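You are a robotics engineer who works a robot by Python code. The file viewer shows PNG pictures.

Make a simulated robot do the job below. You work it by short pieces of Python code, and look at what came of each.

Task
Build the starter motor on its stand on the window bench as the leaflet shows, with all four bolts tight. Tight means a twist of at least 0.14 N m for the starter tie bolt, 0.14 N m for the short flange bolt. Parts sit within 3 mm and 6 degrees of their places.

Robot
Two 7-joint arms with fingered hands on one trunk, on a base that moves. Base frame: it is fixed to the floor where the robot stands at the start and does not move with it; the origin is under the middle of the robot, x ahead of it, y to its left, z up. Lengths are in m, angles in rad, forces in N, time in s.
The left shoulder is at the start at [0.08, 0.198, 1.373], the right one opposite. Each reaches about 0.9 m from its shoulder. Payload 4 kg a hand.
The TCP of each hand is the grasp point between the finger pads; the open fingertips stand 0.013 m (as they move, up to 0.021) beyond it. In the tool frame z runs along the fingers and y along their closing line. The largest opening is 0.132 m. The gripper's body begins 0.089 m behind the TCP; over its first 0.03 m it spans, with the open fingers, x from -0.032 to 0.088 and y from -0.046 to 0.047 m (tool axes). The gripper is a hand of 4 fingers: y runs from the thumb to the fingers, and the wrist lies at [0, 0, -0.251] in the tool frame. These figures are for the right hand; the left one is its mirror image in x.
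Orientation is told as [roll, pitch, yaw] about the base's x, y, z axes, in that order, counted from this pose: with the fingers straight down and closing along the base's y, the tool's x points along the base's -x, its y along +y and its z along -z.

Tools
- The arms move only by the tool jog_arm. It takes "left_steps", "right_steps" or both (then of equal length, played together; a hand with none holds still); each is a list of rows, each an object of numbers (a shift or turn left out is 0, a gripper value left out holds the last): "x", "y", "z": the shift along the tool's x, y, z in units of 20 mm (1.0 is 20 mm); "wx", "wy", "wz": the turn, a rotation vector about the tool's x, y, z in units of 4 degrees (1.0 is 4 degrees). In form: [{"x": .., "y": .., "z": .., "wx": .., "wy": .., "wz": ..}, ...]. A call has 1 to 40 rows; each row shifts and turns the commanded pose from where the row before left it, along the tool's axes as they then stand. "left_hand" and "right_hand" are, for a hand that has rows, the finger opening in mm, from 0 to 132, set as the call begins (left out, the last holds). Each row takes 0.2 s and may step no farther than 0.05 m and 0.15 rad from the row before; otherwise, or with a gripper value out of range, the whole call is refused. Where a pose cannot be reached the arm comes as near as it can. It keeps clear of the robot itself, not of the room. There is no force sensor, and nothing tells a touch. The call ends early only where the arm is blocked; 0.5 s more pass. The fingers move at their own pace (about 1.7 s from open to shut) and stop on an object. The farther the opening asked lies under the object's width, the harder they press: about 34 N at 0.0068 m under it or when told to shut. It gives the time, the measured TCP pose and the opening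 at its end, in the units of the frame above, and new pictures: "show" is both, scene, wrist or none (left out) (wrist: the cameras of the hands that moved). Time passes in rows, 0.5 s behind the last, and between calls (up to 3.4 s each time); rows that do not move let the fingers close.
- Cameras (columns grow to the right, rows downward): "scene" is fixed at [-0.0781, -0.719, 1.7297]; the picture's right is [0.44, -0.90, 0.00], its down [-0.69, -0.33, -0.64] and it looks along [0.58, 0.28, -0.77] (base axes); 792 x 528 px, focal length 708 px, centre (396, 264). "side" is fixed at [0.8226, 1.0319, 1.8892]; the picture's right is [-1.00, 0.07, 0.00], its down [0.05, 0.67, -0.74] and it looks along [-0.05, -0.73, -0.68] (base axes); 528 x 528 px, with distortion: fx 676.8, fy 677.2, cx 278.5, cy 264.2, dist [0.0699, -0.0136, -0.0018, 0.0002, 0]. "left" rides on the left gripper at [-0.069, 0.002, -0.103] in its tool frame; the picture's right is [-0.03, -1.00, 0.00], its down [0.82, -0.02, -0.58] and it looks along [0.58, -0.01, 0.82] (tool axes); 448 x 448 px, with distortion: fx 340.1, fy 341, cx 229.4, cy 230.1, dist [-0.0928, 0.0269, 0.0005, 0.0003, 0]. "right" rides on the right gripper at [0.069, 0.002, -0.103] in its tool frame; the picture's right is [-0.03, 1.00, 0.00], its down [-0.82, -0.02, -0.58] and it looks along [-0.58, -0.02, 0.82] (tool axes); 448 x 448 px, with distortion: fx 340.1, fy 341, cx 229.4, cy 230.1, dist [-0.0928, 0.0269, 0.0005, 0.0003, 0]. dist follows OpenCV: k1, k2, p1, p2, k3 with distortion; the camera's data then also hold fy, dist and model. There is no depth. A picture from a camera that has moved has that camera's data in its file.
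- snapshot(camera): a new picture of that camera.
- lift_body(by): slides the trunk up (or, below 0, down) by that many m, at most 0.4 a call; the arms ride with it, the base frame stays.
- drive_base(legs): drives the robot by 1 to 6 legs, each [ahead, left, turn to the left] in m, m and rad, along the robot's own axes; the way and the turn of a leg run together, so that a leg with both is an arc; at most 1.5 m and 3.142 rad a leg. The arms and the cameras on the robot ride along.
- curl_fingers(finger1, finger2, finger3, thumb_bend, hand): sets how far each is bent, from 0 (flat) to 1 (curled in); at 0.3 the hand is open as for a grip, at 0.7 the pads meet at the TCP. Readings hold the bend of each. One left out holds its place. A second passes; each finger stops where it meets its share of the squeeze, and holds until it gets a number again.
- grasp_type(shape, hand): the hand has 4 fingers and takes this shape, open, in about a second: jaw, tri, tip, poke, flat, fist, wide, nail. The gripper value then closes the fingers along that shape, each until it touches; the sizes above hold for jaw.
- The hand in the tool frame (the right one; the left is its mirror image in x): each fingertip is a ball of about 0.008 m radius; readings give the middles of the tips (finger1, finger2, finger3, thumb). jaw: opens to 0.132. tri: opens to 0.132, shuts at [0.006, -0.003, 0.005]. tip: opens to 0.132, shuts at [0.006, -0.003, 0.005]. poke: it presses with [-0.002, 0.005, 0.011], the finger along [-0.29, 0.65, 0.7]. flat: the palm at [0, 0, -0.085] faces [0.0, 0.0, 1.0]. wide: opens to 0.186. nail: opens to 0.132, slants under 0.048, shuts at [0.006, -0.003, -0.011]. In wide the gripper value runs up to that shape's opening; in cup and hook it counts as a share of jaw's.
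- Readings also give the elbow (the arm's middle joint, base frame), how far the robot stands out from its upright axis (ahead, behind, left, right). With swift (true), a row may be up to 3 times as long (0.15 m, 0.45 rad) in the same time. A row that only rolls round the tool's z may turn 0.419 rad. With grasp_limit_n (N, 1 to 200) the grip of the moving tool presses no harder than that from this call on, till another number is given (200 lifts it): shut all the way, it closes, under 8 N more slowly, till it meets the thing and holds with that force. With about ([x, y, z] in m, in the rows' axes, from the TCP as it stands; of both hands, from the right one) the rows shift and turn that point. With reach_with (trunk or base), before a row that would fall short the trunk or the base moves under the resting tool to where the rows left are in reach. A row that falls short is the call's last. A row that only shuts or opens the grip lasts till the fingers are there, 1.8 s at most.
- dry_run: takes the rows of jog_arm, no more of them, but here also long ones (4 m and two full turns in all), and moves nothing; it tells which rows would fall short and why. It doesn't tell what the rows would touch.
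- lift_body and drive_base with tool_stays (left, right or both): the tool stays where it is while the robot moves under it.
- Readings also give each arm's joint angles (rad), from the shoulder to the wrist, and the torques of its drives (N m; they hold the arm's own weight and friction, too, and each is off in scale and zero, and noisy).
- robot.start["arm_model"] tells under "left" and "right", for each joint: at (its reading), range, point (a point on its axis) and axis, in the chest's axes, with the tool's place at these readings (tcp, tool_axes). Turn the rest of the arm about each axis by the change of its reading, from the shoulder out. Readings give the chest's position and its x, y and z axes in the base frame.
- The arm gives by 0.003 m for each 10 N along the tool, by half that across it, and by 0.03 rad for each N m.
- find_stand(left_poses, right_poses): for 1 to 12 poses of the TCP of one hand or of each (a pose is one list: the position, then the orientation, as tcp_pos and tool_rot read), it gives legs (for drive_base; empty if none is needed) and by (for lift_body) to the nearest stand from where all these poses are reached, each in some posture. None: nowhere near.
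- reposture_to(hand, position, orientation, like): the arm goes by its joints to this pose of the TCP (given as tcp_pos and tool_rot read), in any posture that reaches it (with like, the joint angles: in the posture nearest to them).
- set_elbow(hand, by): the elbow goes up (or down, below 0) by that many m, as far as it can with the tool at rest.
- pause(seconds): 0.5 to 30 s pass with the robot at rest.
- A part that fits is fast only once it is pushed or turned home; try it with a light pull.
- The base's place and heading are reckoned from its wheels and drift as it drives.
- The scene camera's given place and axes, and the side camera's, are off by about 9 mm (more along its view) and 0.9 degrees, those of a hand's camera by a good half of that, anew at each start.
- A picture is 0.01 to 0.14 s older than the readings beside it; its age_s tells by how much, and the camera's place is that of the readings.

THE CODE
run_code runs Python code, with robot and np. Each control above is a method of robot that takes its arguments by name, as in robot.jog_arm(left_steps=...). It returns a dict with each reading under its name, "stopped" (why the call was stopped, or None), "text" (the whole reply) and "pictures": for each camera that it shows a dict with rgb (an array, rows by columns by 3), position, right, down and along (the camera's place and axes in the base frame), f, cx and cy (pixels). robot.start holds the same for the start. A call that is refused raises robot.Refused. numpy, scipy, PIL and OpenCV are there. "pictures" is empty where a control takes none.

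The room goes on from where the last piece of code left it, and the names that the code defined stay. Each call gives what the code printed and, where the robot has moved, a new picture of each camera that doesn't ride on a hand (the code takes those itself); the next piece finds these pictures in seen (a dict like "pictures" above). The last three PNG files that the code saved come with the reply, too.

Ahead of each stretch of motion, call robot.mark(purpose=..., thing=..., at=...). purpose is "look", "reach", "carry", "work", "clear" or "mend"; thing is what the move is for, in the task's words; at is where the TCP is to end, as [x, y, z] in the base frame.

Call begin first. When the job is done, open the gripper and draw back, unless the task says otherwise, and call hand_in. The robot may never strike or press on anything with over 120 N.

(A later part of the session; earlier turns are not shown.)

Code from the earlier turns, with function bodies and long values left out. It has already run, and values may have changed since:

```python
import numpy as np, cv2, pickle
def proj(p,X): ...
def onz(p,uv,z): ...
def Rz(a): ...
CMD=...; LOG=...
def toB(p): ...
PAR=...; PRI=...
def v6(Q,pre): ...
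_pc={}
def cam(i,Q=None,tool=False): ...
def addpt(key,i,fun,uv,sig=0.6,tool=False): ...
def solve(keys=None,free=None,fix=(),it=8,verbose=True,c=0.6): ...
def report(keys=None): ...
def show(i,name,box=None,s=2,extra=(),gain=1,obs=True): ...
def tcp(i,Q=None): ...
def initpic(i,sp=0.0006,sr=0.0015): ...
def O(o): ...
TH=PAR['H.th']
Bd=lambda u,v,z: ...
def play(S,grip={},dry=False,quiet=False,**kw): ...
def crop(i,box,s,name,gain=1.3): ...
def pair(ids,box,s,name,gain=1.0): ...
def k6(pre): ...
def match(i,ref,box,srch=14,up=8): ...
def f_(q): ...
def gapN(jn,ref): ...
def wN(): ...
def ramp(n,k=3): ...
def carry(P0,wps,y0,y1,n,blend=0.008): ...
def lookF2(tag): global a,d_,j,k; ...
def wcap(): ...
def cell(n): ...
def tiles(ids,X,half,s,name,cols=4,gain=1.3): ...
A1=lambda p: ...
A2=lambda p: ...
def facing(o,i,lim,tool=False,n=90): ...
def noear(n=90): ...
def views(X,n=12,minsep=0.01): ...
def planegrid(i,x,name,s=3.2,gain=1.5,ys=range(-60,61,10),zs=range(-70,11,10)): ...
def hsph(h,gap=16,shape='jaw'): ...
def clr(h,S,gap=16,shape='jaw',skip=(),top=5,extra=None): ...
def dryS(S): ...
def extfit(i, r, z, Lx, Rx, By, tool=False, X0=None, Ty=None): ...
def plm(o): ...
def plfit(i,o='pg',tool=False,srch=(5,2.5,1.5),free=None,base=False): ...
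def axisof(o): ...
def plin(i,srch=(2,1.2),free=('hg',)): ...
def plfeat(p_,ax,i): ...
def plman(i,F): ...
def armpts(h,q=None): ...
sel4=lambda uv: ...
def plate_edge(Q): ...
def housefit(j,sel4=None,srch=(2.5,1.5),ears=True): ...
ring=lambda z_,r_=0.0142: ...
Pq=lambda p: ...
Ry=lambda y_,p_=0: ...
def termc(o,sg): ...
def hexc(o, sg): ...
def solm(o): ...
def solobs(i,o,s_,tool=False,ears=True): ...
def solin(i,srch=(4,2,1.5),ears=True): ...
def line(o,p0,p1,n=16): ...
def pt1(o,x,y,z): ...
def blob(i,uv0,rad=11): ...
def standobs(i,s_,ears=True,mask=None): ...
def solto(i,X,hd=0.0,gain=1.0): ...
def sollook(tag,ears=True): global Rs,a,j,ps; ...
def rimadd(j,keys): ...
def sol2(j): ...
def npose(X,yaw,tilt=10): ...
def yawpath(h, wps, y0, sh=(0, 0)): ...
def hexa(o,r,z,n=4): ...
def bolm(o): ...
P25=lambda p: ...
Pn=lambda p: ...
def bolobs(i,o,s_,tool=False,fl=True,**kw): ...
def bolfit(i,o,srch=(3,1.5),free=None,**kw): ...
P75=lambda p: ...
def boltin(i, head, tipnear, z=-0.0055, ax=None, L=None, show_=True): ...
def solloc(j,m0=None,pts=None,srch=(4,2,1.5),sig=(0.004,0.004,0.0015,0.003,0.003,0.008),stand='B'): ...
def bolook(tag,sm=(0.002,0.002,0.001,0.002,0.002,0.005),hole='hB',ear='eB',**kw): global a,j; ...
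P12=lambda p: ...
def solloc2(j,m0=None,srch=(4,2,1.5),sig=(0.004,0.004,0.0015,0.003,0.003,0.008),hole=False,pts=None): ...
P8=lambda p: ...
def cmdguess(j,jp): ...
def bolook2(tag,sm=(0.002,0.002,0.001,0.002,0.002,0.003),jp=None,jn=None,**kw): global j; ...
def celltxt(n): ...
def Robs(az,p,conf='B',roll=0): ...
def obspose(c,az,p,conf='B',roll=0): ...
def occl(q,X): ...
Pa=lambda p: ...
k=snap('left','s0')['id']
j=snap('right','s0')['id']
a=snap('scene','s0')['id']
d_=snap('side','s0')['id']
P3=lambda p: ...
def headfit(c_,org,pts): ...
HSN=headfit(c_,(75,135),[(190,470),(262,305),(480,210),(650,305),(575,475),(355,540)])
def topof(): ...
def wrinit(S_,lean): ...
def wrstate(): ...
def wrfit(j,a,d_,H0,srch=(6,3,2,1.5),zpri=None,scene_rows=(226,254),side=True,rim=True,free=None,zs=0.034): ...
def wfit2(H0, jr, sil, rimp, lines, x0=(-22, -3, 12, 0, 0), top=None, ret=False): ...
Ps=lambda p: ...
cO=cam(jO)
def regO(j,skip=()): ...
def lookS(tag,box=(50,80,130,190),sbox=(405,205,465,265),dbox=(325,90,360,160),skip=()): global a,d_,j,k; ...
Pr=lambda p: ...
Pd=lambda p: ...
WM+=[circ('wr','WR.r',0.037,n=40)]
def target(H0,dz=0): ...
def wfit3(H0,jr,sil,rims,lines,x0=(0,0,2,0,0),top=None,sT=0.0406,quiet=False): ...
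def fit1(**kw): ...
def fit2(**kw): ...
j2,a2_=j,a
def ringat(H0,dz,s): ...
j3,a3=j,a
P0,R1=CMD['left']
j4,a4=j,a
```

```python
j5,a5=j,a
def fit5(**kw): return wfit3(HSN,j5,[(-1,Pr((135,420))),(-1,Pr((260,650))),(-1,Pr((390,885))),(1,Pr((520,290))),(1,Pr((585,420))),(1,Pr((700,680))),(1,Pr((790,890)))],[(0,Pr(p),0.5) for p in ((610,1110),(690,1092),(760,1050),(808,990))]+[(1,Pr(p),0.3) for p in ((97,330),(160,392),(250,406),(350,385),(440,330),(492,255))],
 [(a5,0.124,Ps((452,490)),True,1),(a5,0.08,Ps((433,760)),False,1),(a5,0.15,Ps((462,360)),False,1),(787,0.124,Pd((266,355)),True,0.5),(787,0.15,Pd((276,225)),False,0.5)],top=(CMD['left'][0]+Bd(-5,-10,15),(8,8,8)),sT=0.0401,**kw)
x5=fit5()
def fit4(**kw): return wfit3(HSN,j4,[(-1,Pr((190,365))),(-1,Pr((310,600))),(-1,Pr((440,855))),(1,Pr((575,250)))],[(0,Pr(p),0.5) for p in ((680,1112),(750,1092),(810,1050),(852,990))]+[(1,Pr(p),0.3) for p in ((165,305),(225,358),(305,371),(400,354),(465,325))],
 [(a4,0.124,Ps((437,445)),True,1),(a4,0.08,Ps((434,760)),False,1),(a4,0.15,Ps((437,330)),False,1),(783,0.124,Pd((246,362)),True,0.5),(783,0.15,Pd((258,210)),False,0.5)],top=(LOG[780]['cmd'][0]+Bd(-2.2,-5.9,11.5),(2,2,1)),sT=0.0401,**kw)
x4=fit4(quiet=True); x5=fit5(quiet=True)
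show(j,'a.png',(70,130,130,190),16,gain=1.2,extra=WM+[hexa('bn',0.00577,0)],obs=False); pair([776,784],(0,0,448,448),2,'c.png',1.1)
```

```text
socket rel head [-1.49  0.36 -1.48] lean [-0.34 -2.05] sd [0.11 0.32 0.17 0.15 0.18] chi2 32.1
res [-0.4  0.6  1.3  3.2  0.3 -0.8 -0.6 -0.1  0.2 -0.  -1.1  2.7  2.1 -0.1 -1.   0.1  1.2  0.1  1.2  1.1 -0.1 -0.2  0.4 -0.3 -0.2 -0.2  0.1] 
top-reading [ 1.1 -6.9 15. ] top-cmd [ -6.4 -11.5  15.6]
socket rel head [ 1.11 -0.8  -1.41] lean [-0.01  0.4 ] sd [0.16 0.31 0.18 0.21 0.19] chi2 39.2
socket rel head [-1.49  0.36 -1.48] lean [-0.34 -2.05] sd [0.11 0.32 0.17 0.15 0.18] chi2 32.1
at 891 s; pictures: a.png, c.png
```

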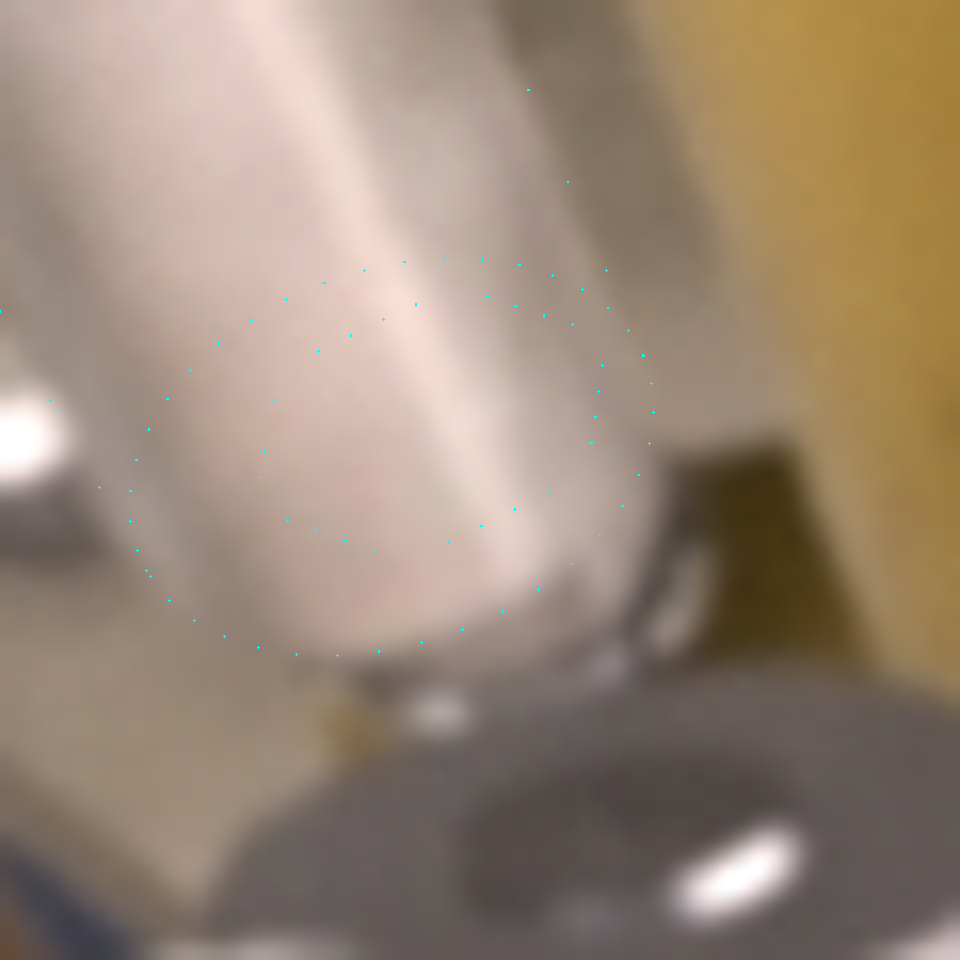

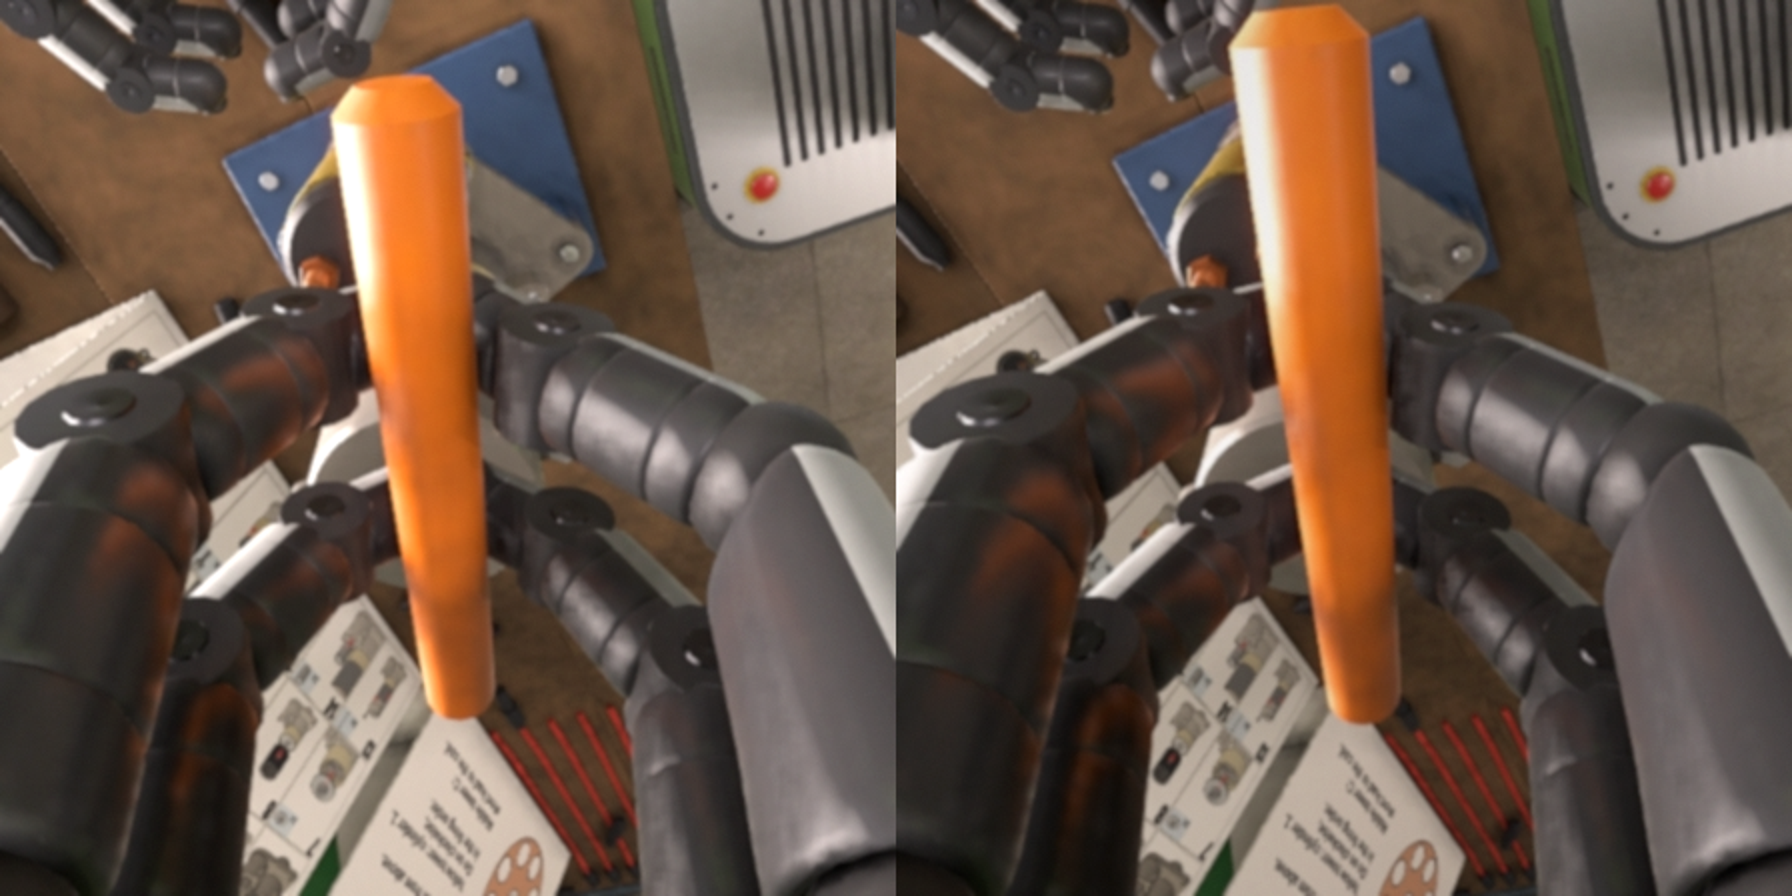

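```python
ray_=HSN-cO['position']; HSN0=HSN.copy(); HSN=HSN0+ray_*(-0.00135/ray_[2]); print(toB(HSN))
P0,R1=CMD['left']; P1=P0+Bd(1.9,6.8,5.9)
robot.mark(purpose='mend',thing='socket wrench upright over the near short flange bolt',at=P1.tolist())
play({'left':[(P0+(P1-P0)*f,R1) for f in (0.15,0.4,0.65,0.87,1.0)]})
lookS('s6',box=(30,60,130,190),skip=('pinN',))
show(j,'a.png',(30,60,130,190),10,gain=0.95,extra=[ringat(HSN,1.2,0),ringat(HSN,1.2,0.0401)],obs=False)
```

```text
[-0.0375 -0.0666  0.8804]
left pos [ 0.5515 -0.4621  1.0608] rpy [ 0.004  0.038 -2.186] | meas-cmd mm [-7.3 -1.6  0.4] mrad [ -4.4   0.5 -10.9] w 0.0001 t 892.5
[('nutA', 0.375, 2.375, 1.0), ('nutB', 0.375, 2.5, 0.99), ('sb', 0.125, 0.875, 0.99), ('pinF', 0.25, 1.25, 1.0), ('tieF', 0.25, 1.25, 1.0), ('leaf', 0.0, 1.0, 1.0), ('boot', 0.125, 1.0, 1.0), ('earF', 0.125, 1.5, 0.99)]
nutA@789:0.06/2 nutB@789:0.11/2 sb@789:0.10/2 pinF@789:0.13/2 tieF@789:0.10/2 leaf@789:0.10/2 boot@789:0.03/2 earF@789:0.05/2
observer moved [0.14 0.42 0.61 0.68 0.06 0.26]
788 789 790 791 bar (np.float64(4.2), np.float64(2.27)) [[-17.8, 5.3, 4.9], [17.8, 3.5, 4.8], [18.0, -4.1, 3.9], [-18.4, -2.8, 5.3]] [-0.46, 13.92, 14.29, 5.81, -0.04, 0.02, -0.07]
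at 892 s; pictures: scene, side, b.png, c.png, a.png
```

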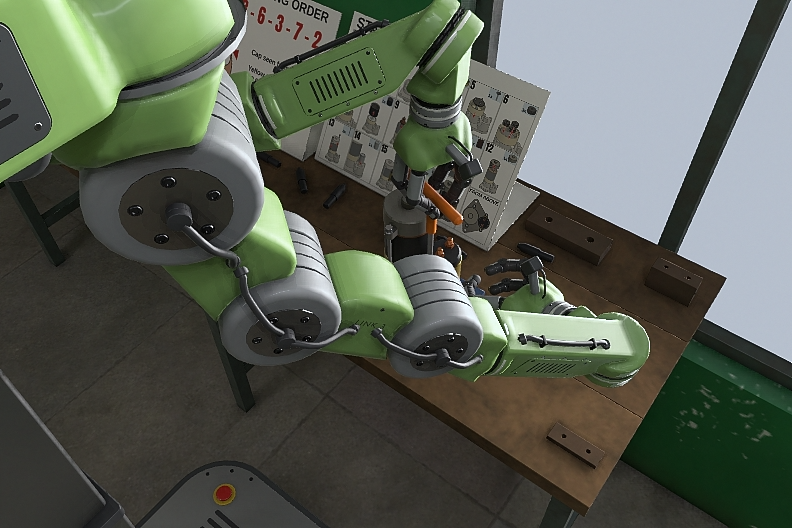

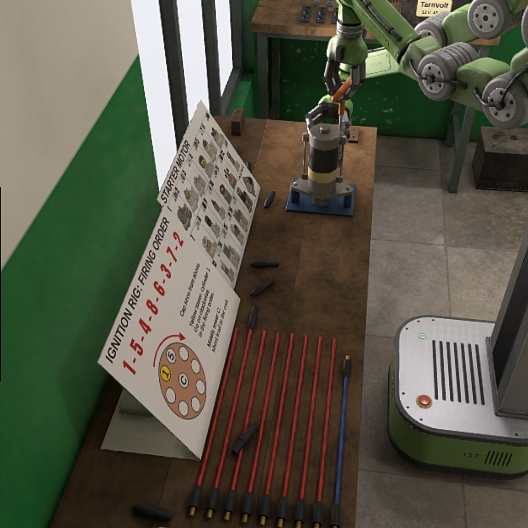

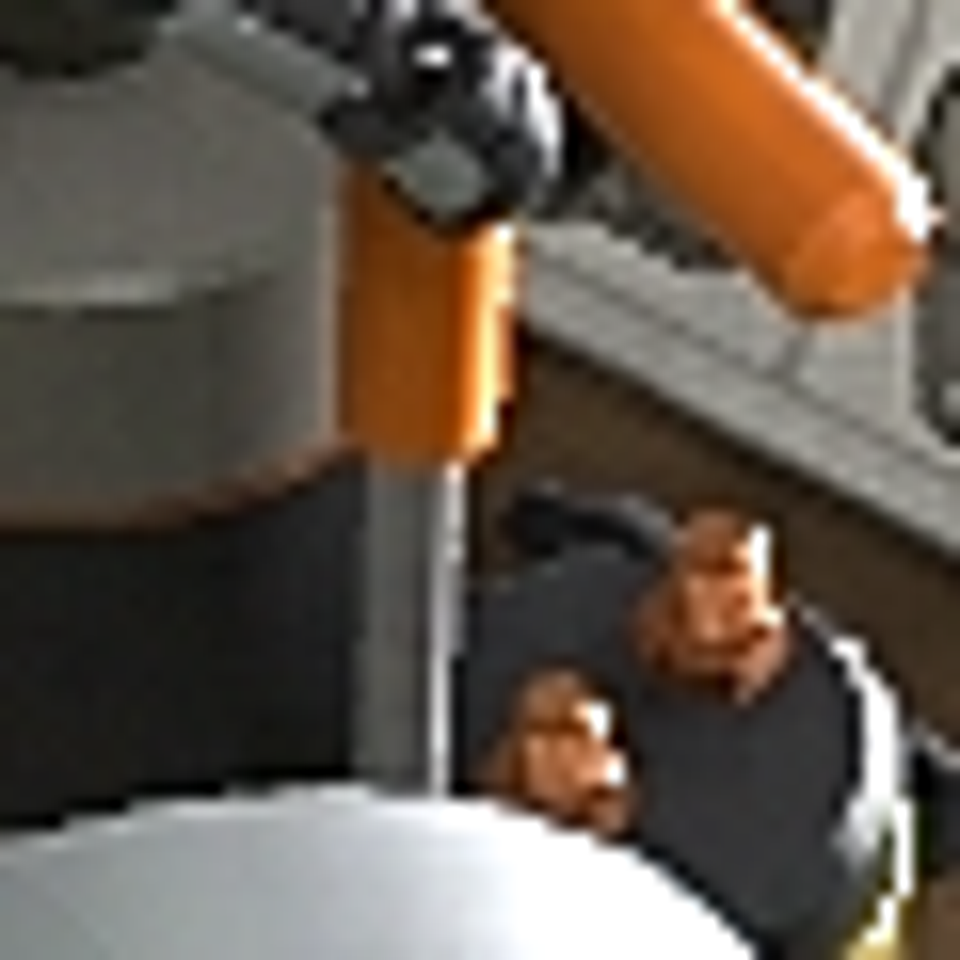

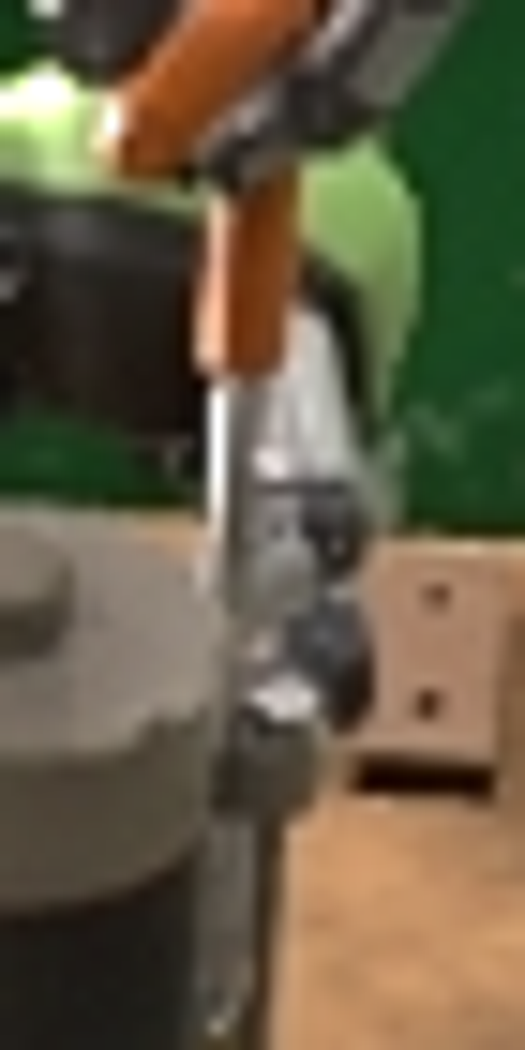

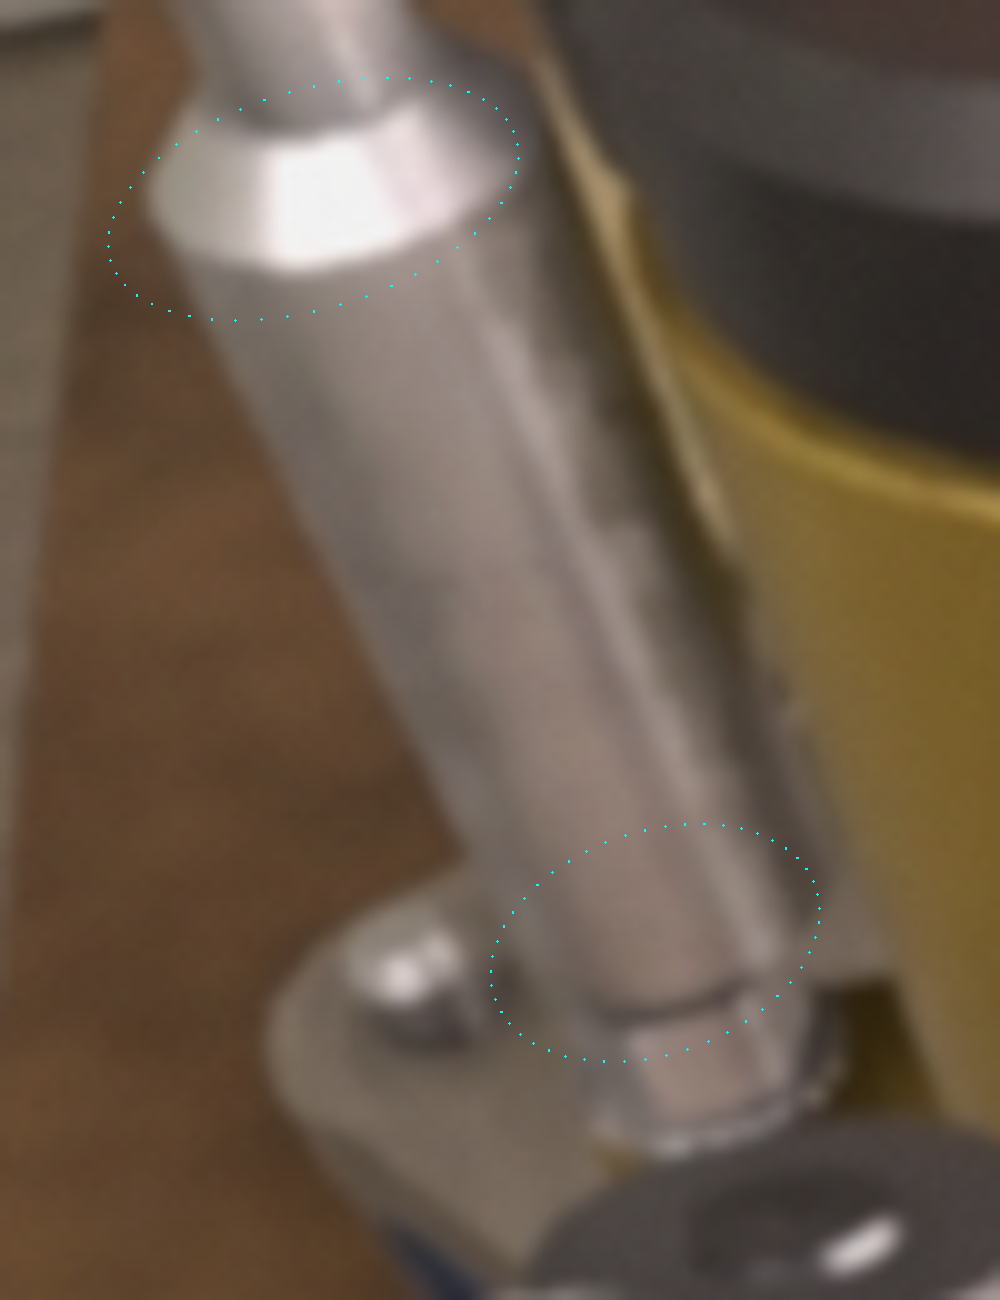

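```python
j6,a6=j,a
x6=wfit3(HSN,j6,[(-1,Pr((190,280))),(-1,Pr((320,550))),(-1,Pr((465,845)))],[(0,Pr(p),0.5) for p in ((620,1016),(690,1008),(745,985))]+[(1,Pr(p),0.3) for p in ((148,200),(210,256),(290,269),(385,252),(470,210),(525,150))],
 [(a6,0.124,Ps((420,412)),True,1),(a6,0.08,Ps((405,760)),False,1),(a6,0.15,Ps((428,270)),False,1),(d_,0.124,Pd((241,362)),True,0.5),(d_,0.15,Pd((252,220)),False,0.5)],top=(CMD['left'][0]+Bd(-4,-10,11.3),(5,5,1.5)),sT=0.0401)
show(j,'a.png',(30,60,130,190),10,gain=1.1,extra=WM,obs=False); pair([776,k],(0,0,448,448),2,'c.png',1.1)
```

```text
socket rel head [1.75 1.72 2.31] lean [ 0.09 -0.53] sd [0.18 0.37 0.18 0.21 0.19] chi2 25.6
res [-2.1 -0.4  1.  -1.  -0.3  0.5  1.   0.2 -1.3 -1.2  0.1  3.4 -0.1  1.1  0.9 -0.1 -0.3  0.5 -0.2  0.  -0.1  0.6] 
top-reading [ 2.8 -7.3 11.9] top-cmd [ -4.  -10.4  12.2]
at 892 s; pictures: a.png, c.png
```

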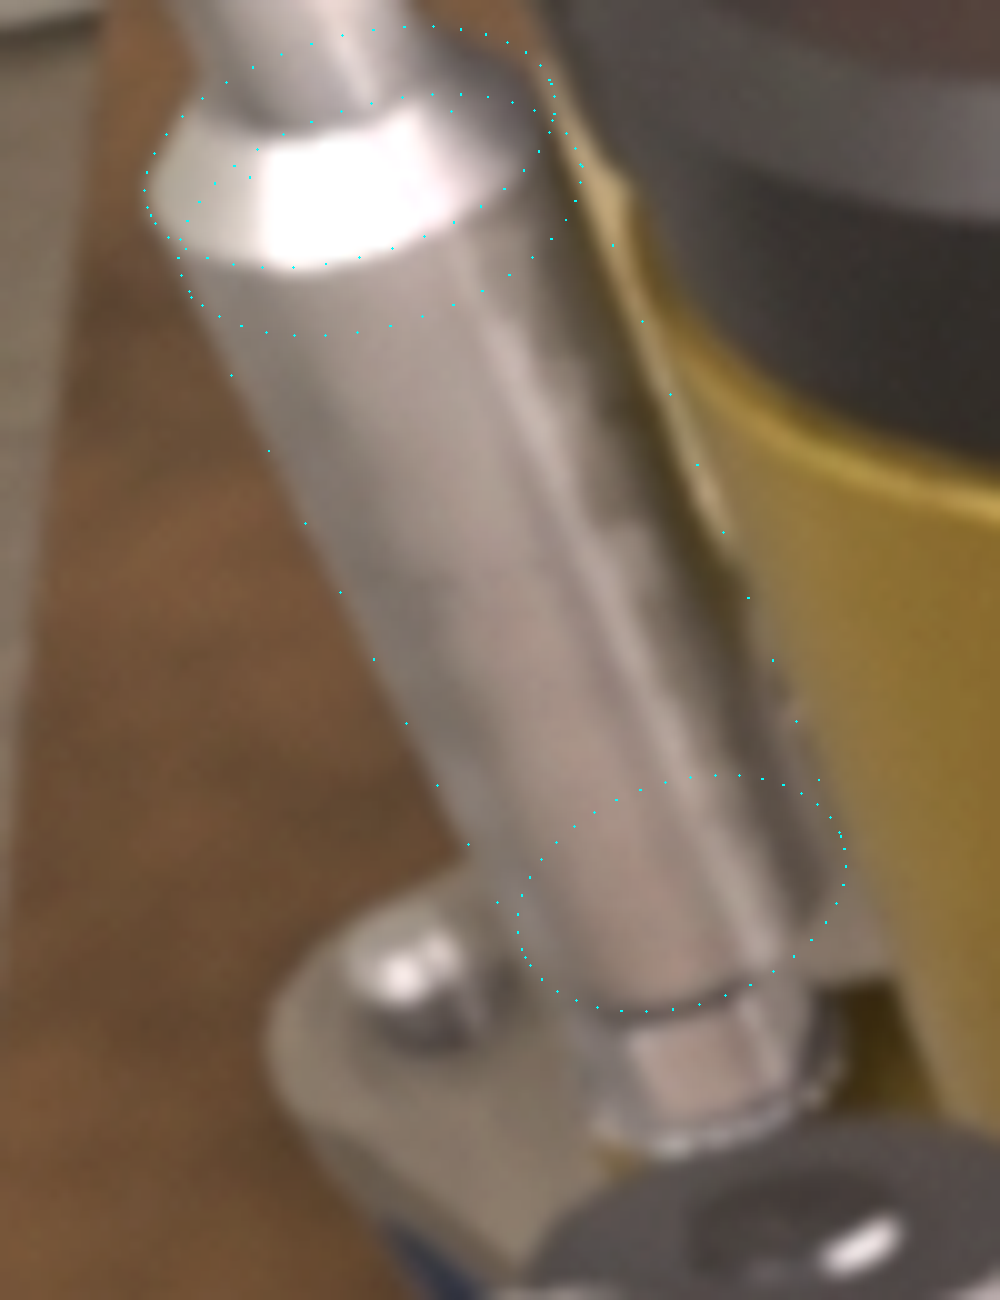

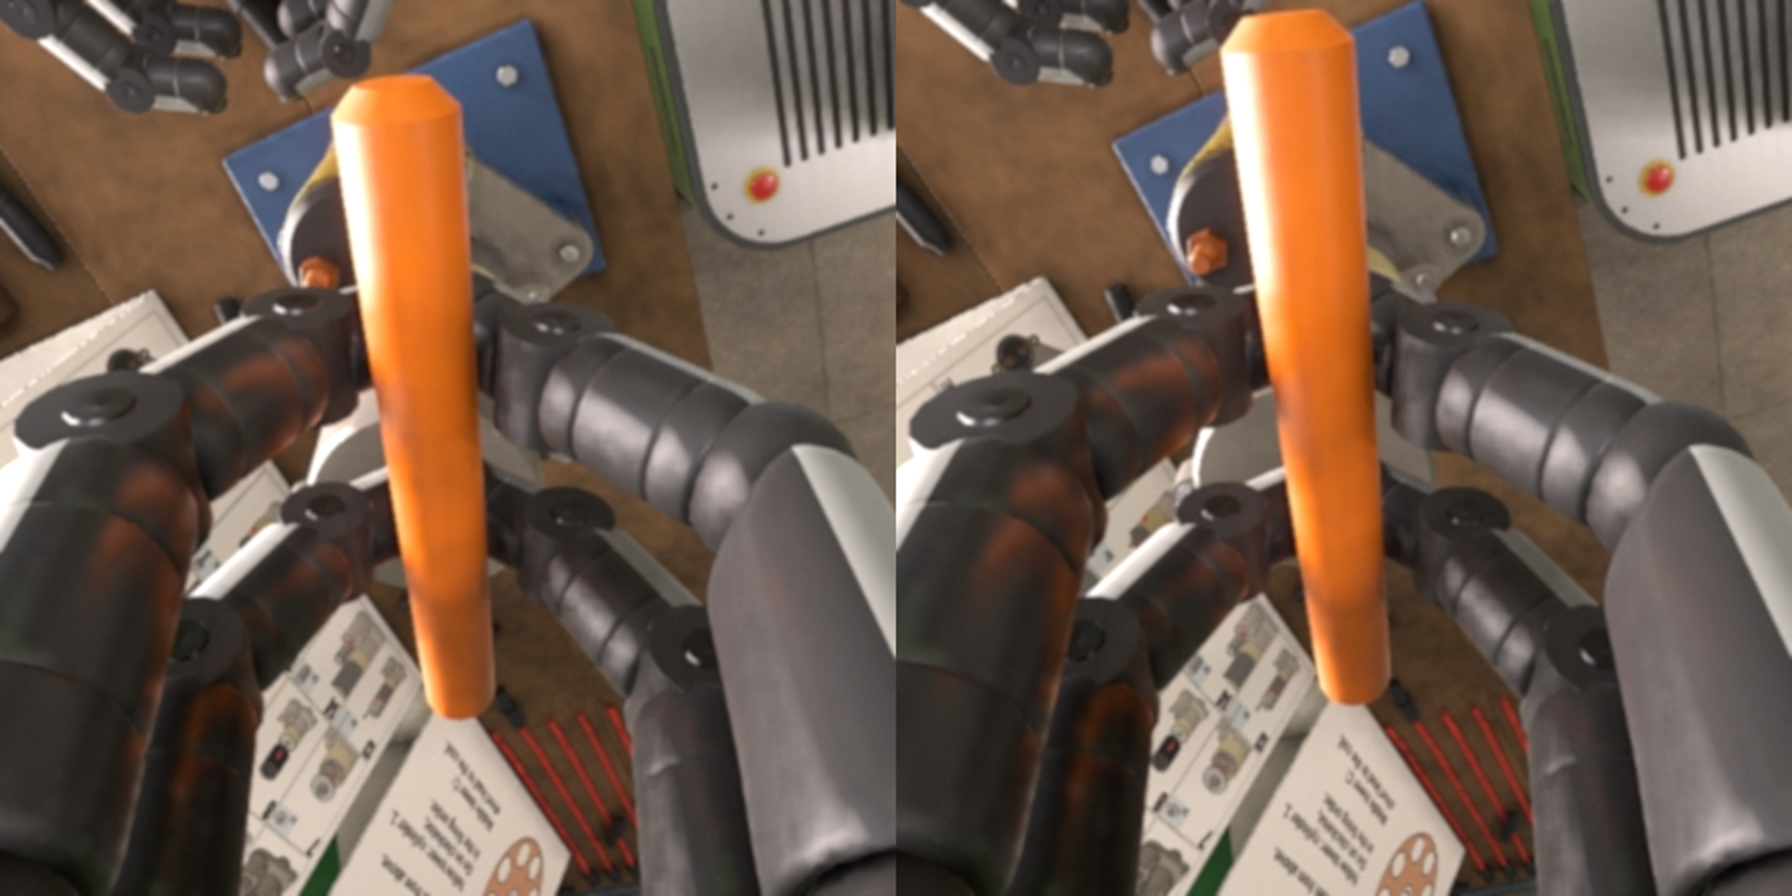

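```python
P0,R1=CMD['left']; P1=P0+Bd(-1.7,-1.7,-1.1)
play({'left':[(P0+(P1-P0)*f,R1) for f in (0.35,0.75,1.0)]})
lookS('s7',box=(30,60,130,190),skip=('pinN',))
show(j,'a.png',(30,60,130,190),10,gain=1.05,extra=[ringat(HSN,1.2,0),ringat(HSN,1.2,0.0401)],obs=False)
print('top',match(j,j6,(45,66,85,92),12),'scene',match(a,a6,(425,223,440,237),6),'bar',match(k,788,(160,14,240,50),8))
```

```text
left pos [ 0.5496 -0.4643  1.06  ] rpy [ 0.002  0.038 -2.186] | meas-cmd mm [-7.1 -2.5  0.7] mrad [ -3.2   2.1 -10.8] w 0.0001 t 893.3
[('nutA', 0.5, 2.5, 1.0), ('nutB', 0.625, 2.5, 1.0), ('sb', 0.0, 0.875, 0.99), ('pinF', 0.375, 1.25, 0.99), ('tieF', 0.375, 1.25, 1.0), ('leaf', 0.125, 1.0, 1.0), ('boot', 0.25, 1.0, 1.0), ('earF', 0.25, 1.625, 0.99)]
nutA@793:0.03/2 nutB@793:0.04/2 sb@793:0.25/2 pinF@793:0.15/2 tieF@793:0.12/2 leaf@793:0.06/2 boot@793:0.09/2 earF@793:0.10/2
observer moved [0.1  0.47 0.64 0.38 0.05 0.37]
792 793 794 795 bar (np.float64(4.0), np.float64(2.3)) [[-17.8, 5.3, 4.9], [17.8, 3.5, 4.8], [18.0, -4.1, 3.9], [-18.4, -2.8, 5.3]] [-0.94, 14.63, 14.24, 6.09, 0.03, -0.15, 0.0]
top (-1.5, 8.75, 0.99) scene (0.375, 1.5, 0.89) bar (0.25, 0.0, 1.0)
at 893 s; pictures: scene, side, b.png, c.png, a.png
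```

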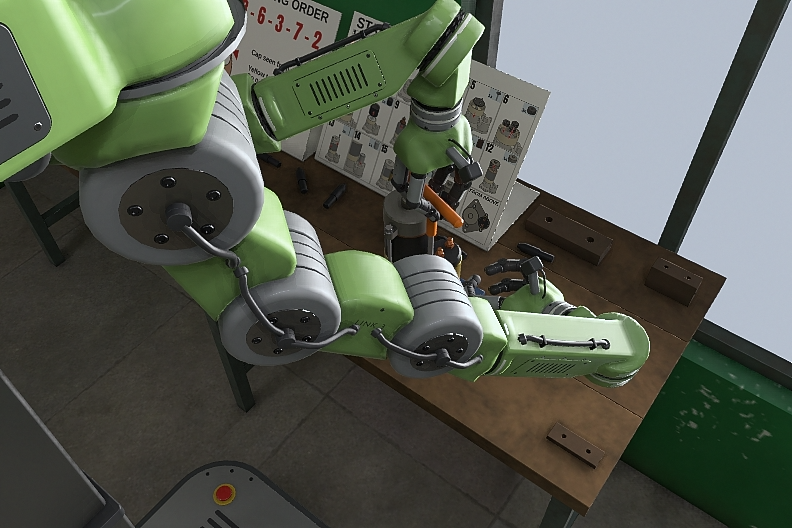

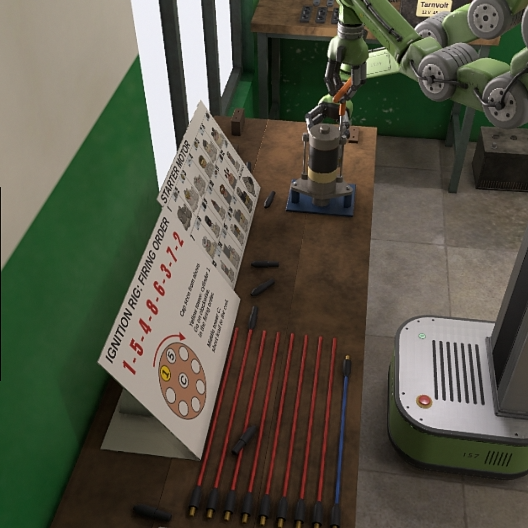

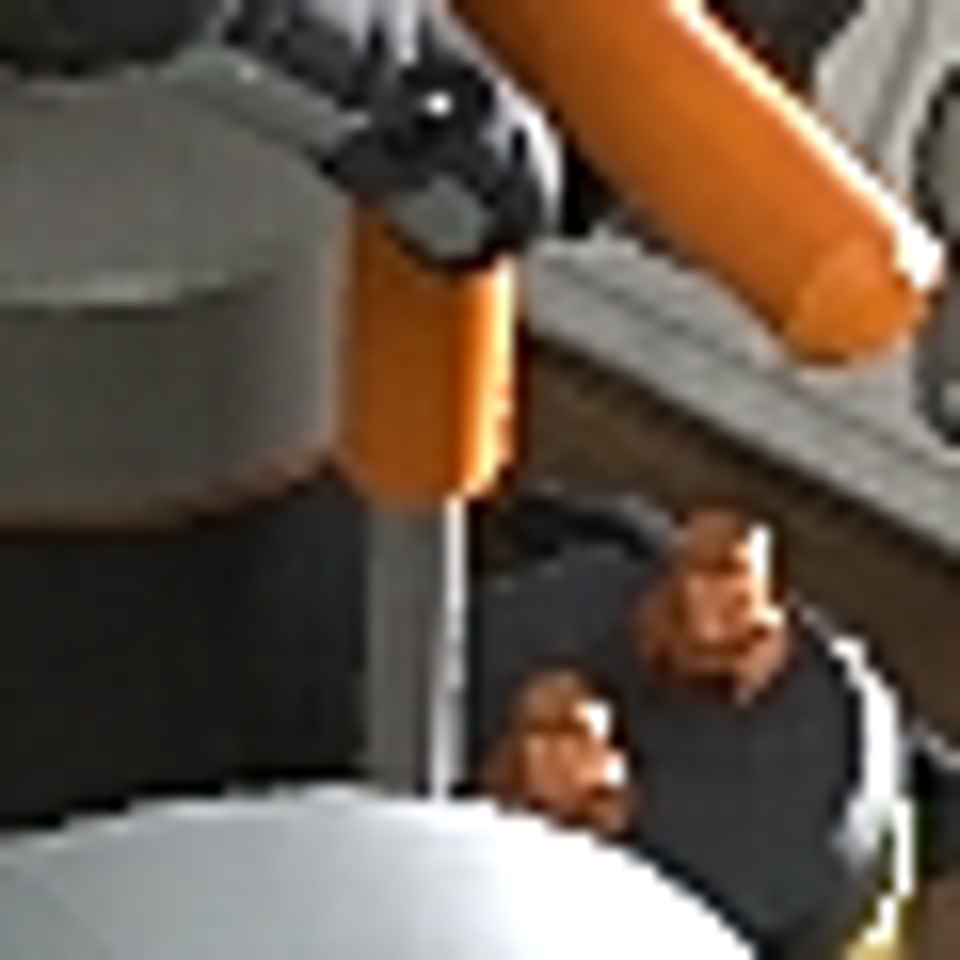

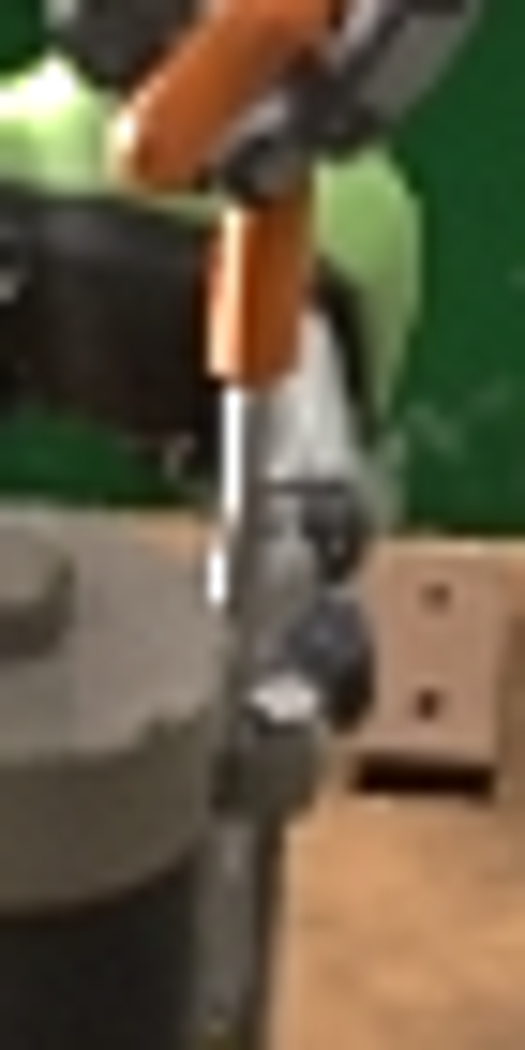

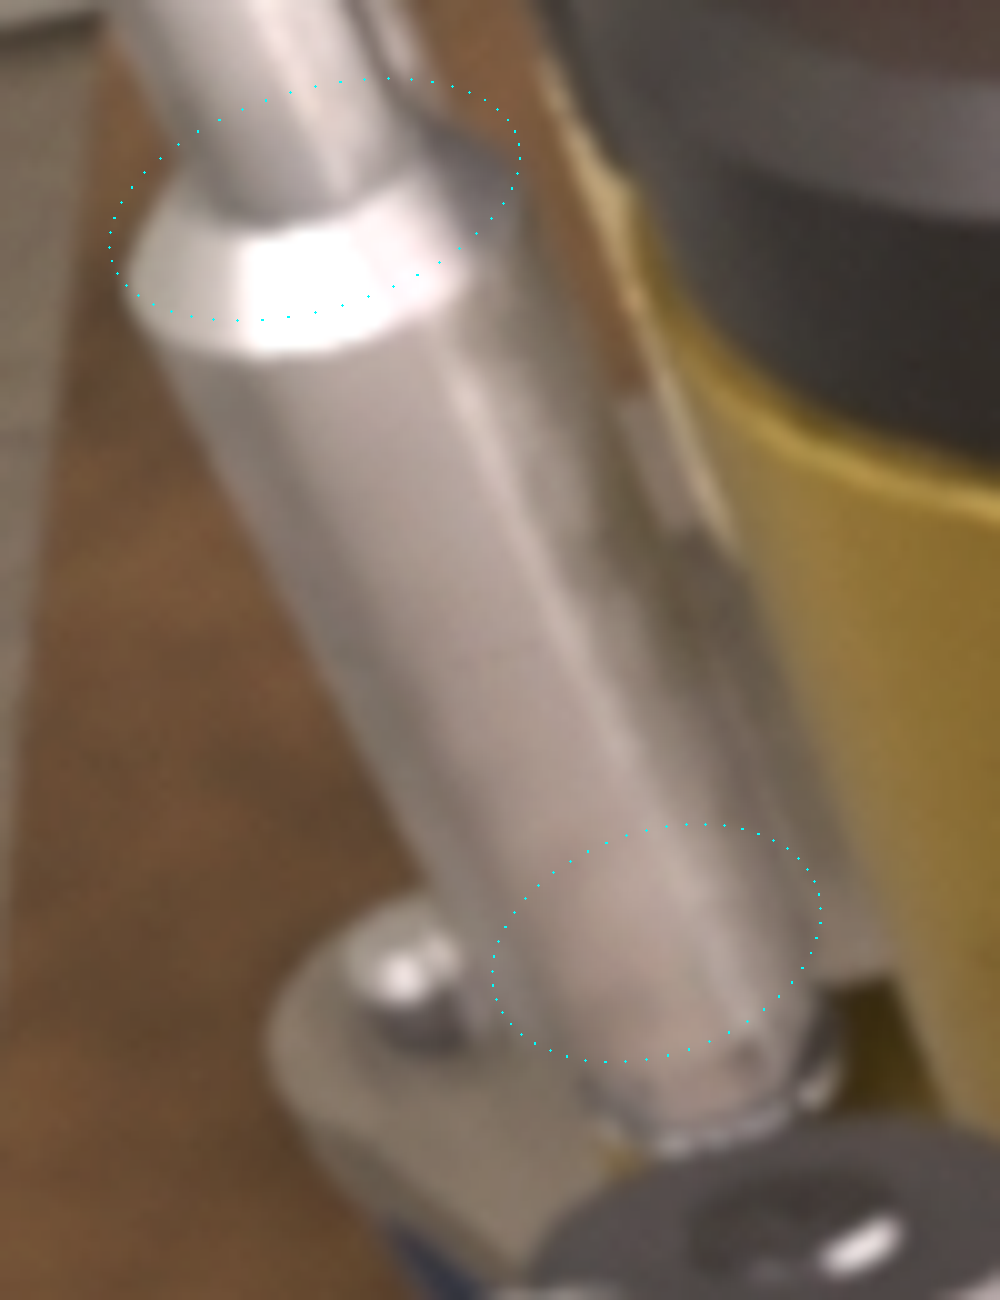

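```python
j7,a7=j,a
x7=wfit3(HSN,j7,[(-1,Pr((160,360))),(-1,Pr((290,620))),(-1,Pr((428,890))),(1,Pr((610,410))),(1,Pr((530,215)))],[(0,Pr(p),1.0) for p in ((740,1047),(800,1000))]+[(1,Pr(p),0.3) for p in ((128,285),(190,343),(280,356),(370,338),(450,298))],
 [(a7,0.124,Ps((426,455)),True,1),(a7,0.08,Ps((412,760)),False,1),(a7,0.15,Ps((431,310)),False,1),(d_,0.124,Pd((252,370)),True,0.5),(d_,0.15,Pd((265,235)),False,0.5)],top=(CMD['left'][0]+Bd(-4,-10.4,12),(2,2,1.0)),sT=0.0401)
show(j,'a.png',(70,130,130,190),16,gain=1.2,extra=WM,obs=False)
print('left view: stand bolt',match(k,788,(240,16,266,42),10),'nut',match(k,788,(146,112,168,140),12),'pin',match(k,788,(272,106,294,130),10))
```

```text
socket rel head [-0.77  1.   -0.45] lean [ 0.64 -0.9 ] sd [0.2  0.58 0.23 0.21 0.3 ] chi2 37.8
res [-1.3 -0.3  0.1  2.   3.3 -0.7 -1.2  2.4  1.7 -0.1 -0.4  0.2  0.4  1.5  2.1 -0.7  0.1  0.4  0.6  0.5 -0.1 -1.4] 
top-reading [ 3.5 -6.7  9.9] top-cmd [ -3.  -10.6  10.6]
left view: stand bolt (-1.375, 2.875, 0.99) nut (-2.375, 4.875, 0.98) pin (-1.75, 3.0, 0.97)
at 893 s; pictures: a.png
```

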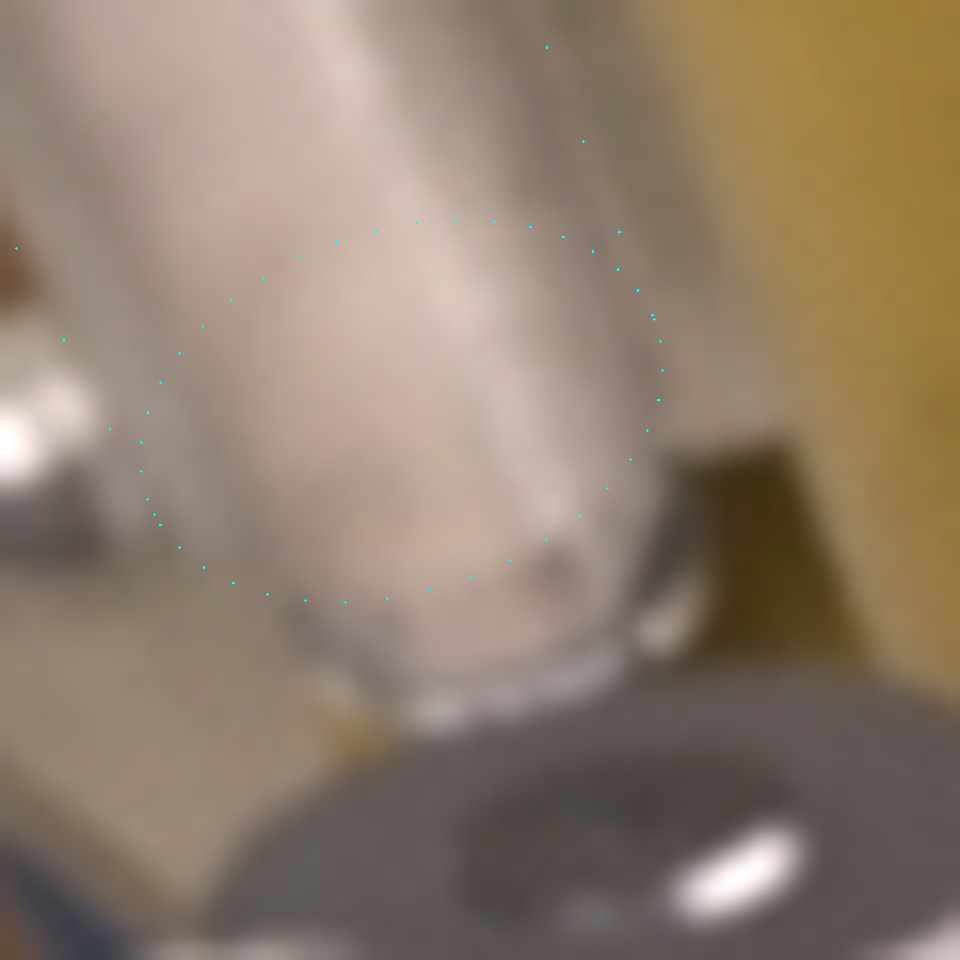

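```python
def jac(c_,X): 
    u0=np.array(proj(c_,X)).ravel(); return np.array([np.array(proj(c_,X+Bd(*e))).ravel()-u0 for e in np.eye(3)]).T
print('top rim',np.round(jac(cam(j),HSN+[0,0,0.04]),2).tolist(),'bottom',np.round(jac(cam(j),HSN),2).tolist(),'scene',np.round(jac(cam(a),HSN+[0,0,0.124]),2).tolist())
def relL(k1,k0,patches,sig=(0.004,0.004,0.004,0.002,0.002,0.002)):
    initpic(k0); _pc[k1]=tcp(k0); initpic(k1); c0=cam(k0); keys=[]
    for n_,s_ in zip(k6('p%d'%k1),sig): PAR[n_]=0; PRI[n_]=(0,s_)
    for nm,bx_,z_ in patches:
        m=match(k1,k0,bx_,9)
        if m[2]<0.9: print(nm,m,end=' '); continue
        u0=np.array([(bx_[0]+bx_[2])/2,(bx_[1]+bx_[3])/2]); X=onz(c0,u0,z_); addpt(nm,k1,(lambda Q,X=X:X[None]),[u0+np.array(m[:2])],sig=0.12); keys.append((nm,k1))
    solve(keys,free=['p%d'%k1],verbose=False); report(keys); d=v6(PAR,'p%d'%k1)
    print('hand moved',np.round(Rz(-TH)@d[:3]*1000,2),'rot mrad',np.round(Rz(-TH)@d[3:]*1000,1),'socket moved',np.round(Rz(-TH)@(d[:3]+np.cross(d[3:],[0,0,-0.18]))*1000,2))
PL_=[('sbB',(240,16,266,42),0.77),('sbA',(120,70,144,94),0.77),('nut',(146,112,168,140),0.94),('pin',(272,106,294,130),0.832),('stop',(366,72,398,106),0.30),('leaf',(60,352,100,385),0.95),('leaf2',(225,370,275,425),0.9),('boot',(12,90,36,125),0.766),('lead',(300,350,340,390),0.765),('rf',(40,12,110,50),0.90)]
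relL(k,788,[p for p in PL_ if p[0] not in('leaf','rf')])
```

```text
top rim [[2.56, 0.03, -1.03], [-0.53, -1.42, -2.27]] bottom [[2.05, -0.11, -0.69], [-0.46, -1.42, -1.49]] scene [[0.42, -0.58, 0.02], [-0.42, -0.32, -0.49]]
sbB@792:0.36/2 sbA@792:0.19/2 nut@792:0.03/2 pin@792:0.05/2 stop@792:0.34/2 leaf2@792:0.05/2 boot@792:0.14/2 lead@792:0.50/2
hand moved [-2.41 -1.99 -1.71] rot mrad [ 1.3  0.6 -1.5] socket moved [-2.52 -1.76 -1.71]
at 893 s; pictures: none, as the robot has not moved
```

```python
P0,R1=CMD['left']; k7=k; robot.mark(purpose='work',thing='seat the socket on the near short flange bolt',at=(P0+Bd(0,0,-6)).tolist())
play({'left':[(P0+Bd(0.2,0.2,-0.6),R1),(P0+Bd(0.3,0.3,-1.4),R1),(P0+Bd(0.3,0.3,-2.2),R1)]})
lookS('s8',box=(30,60,130,190),skip=('pinN',))
show(j,'a.png',(30,60,130,190),10,gain=1.05,extra=[ringat(HSN,0,0),ringat(HSN,0,0.0401)],obs=False)
print('top',match(j,j7,(43,75,83,101),12),'scene',match(a,a7,(425,225,440,239),6),'bar',match(k,788,(160,14,240,50),8))
PL_=[p for p in PL_ if p[0] not in('leaf','rf')]; relL(k,788,PL_)
```

```text
left pos [ 0.5499 -0.4627  1.0572] rpy [ 0.002  0.038 -2.186] | meas-cmd mm [-7.2 -1.2  0.1] mrad [ -3.2   2.1 -10.8] w 0.0001 t 894.0
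[('nutA', 0.375, 2.375, 1.0), ('nutB', 0.375, 2.375, 0.99), ('sb', 0.125, 0.875, 0.99), ('pinF', 0.25, 1.25, 0.99), ('tieF', 0.25, 1.125, 1.0), ('leaf', 0.125, 1.0, 1.0), ('boot', 0.125, 1.0, 1.0), ('earF', 0.25, 1.5, 0.99)]
nutA@797:0.05/2 nutB@797:0.08/2 sb@797:0.11/2 pinF@797:0.12/2 tieF@797:0.12/2 leaf@797:0.09/2 boot@797:0.05/2 earF@797:0.05/2
observer moved [0.14 0.45 0.59 0.47 0.11 0.47]
796 797 798 799 bar (np.float64(4.0), np.float64(2.24)) [[-17.8, 5.3, 4.9], [17.8, 3.5, 4.8], [18.0, -4.1, 3.9], [-18.4, -2.8, 5.3]] [-0.87, 14.12, 14.39, 6.41, 0.07, -0.16, 0.01]
top (2.25, 2.875, 0.99) scene (-0.125, 0.125, 0.97) bar (0.25, 0.125, 1.0)
sbB@796:0.28/2 sbA@796:0.21/2 nut@796:0.14/2 pin@796:0.25/2 stop@796:0.35/2 leaf2@796:0.22/2 boot@796:0.24/2 lead@796:0.62/2
hand moved [-1.85 -1.42 -3.  ] rot mrad [ 1.4  0.5 -1. ] socket moved [-1.93 -1.16 -3.  ]
at 894 s; pictures: scene, side, b.png, c.png, a.png
```

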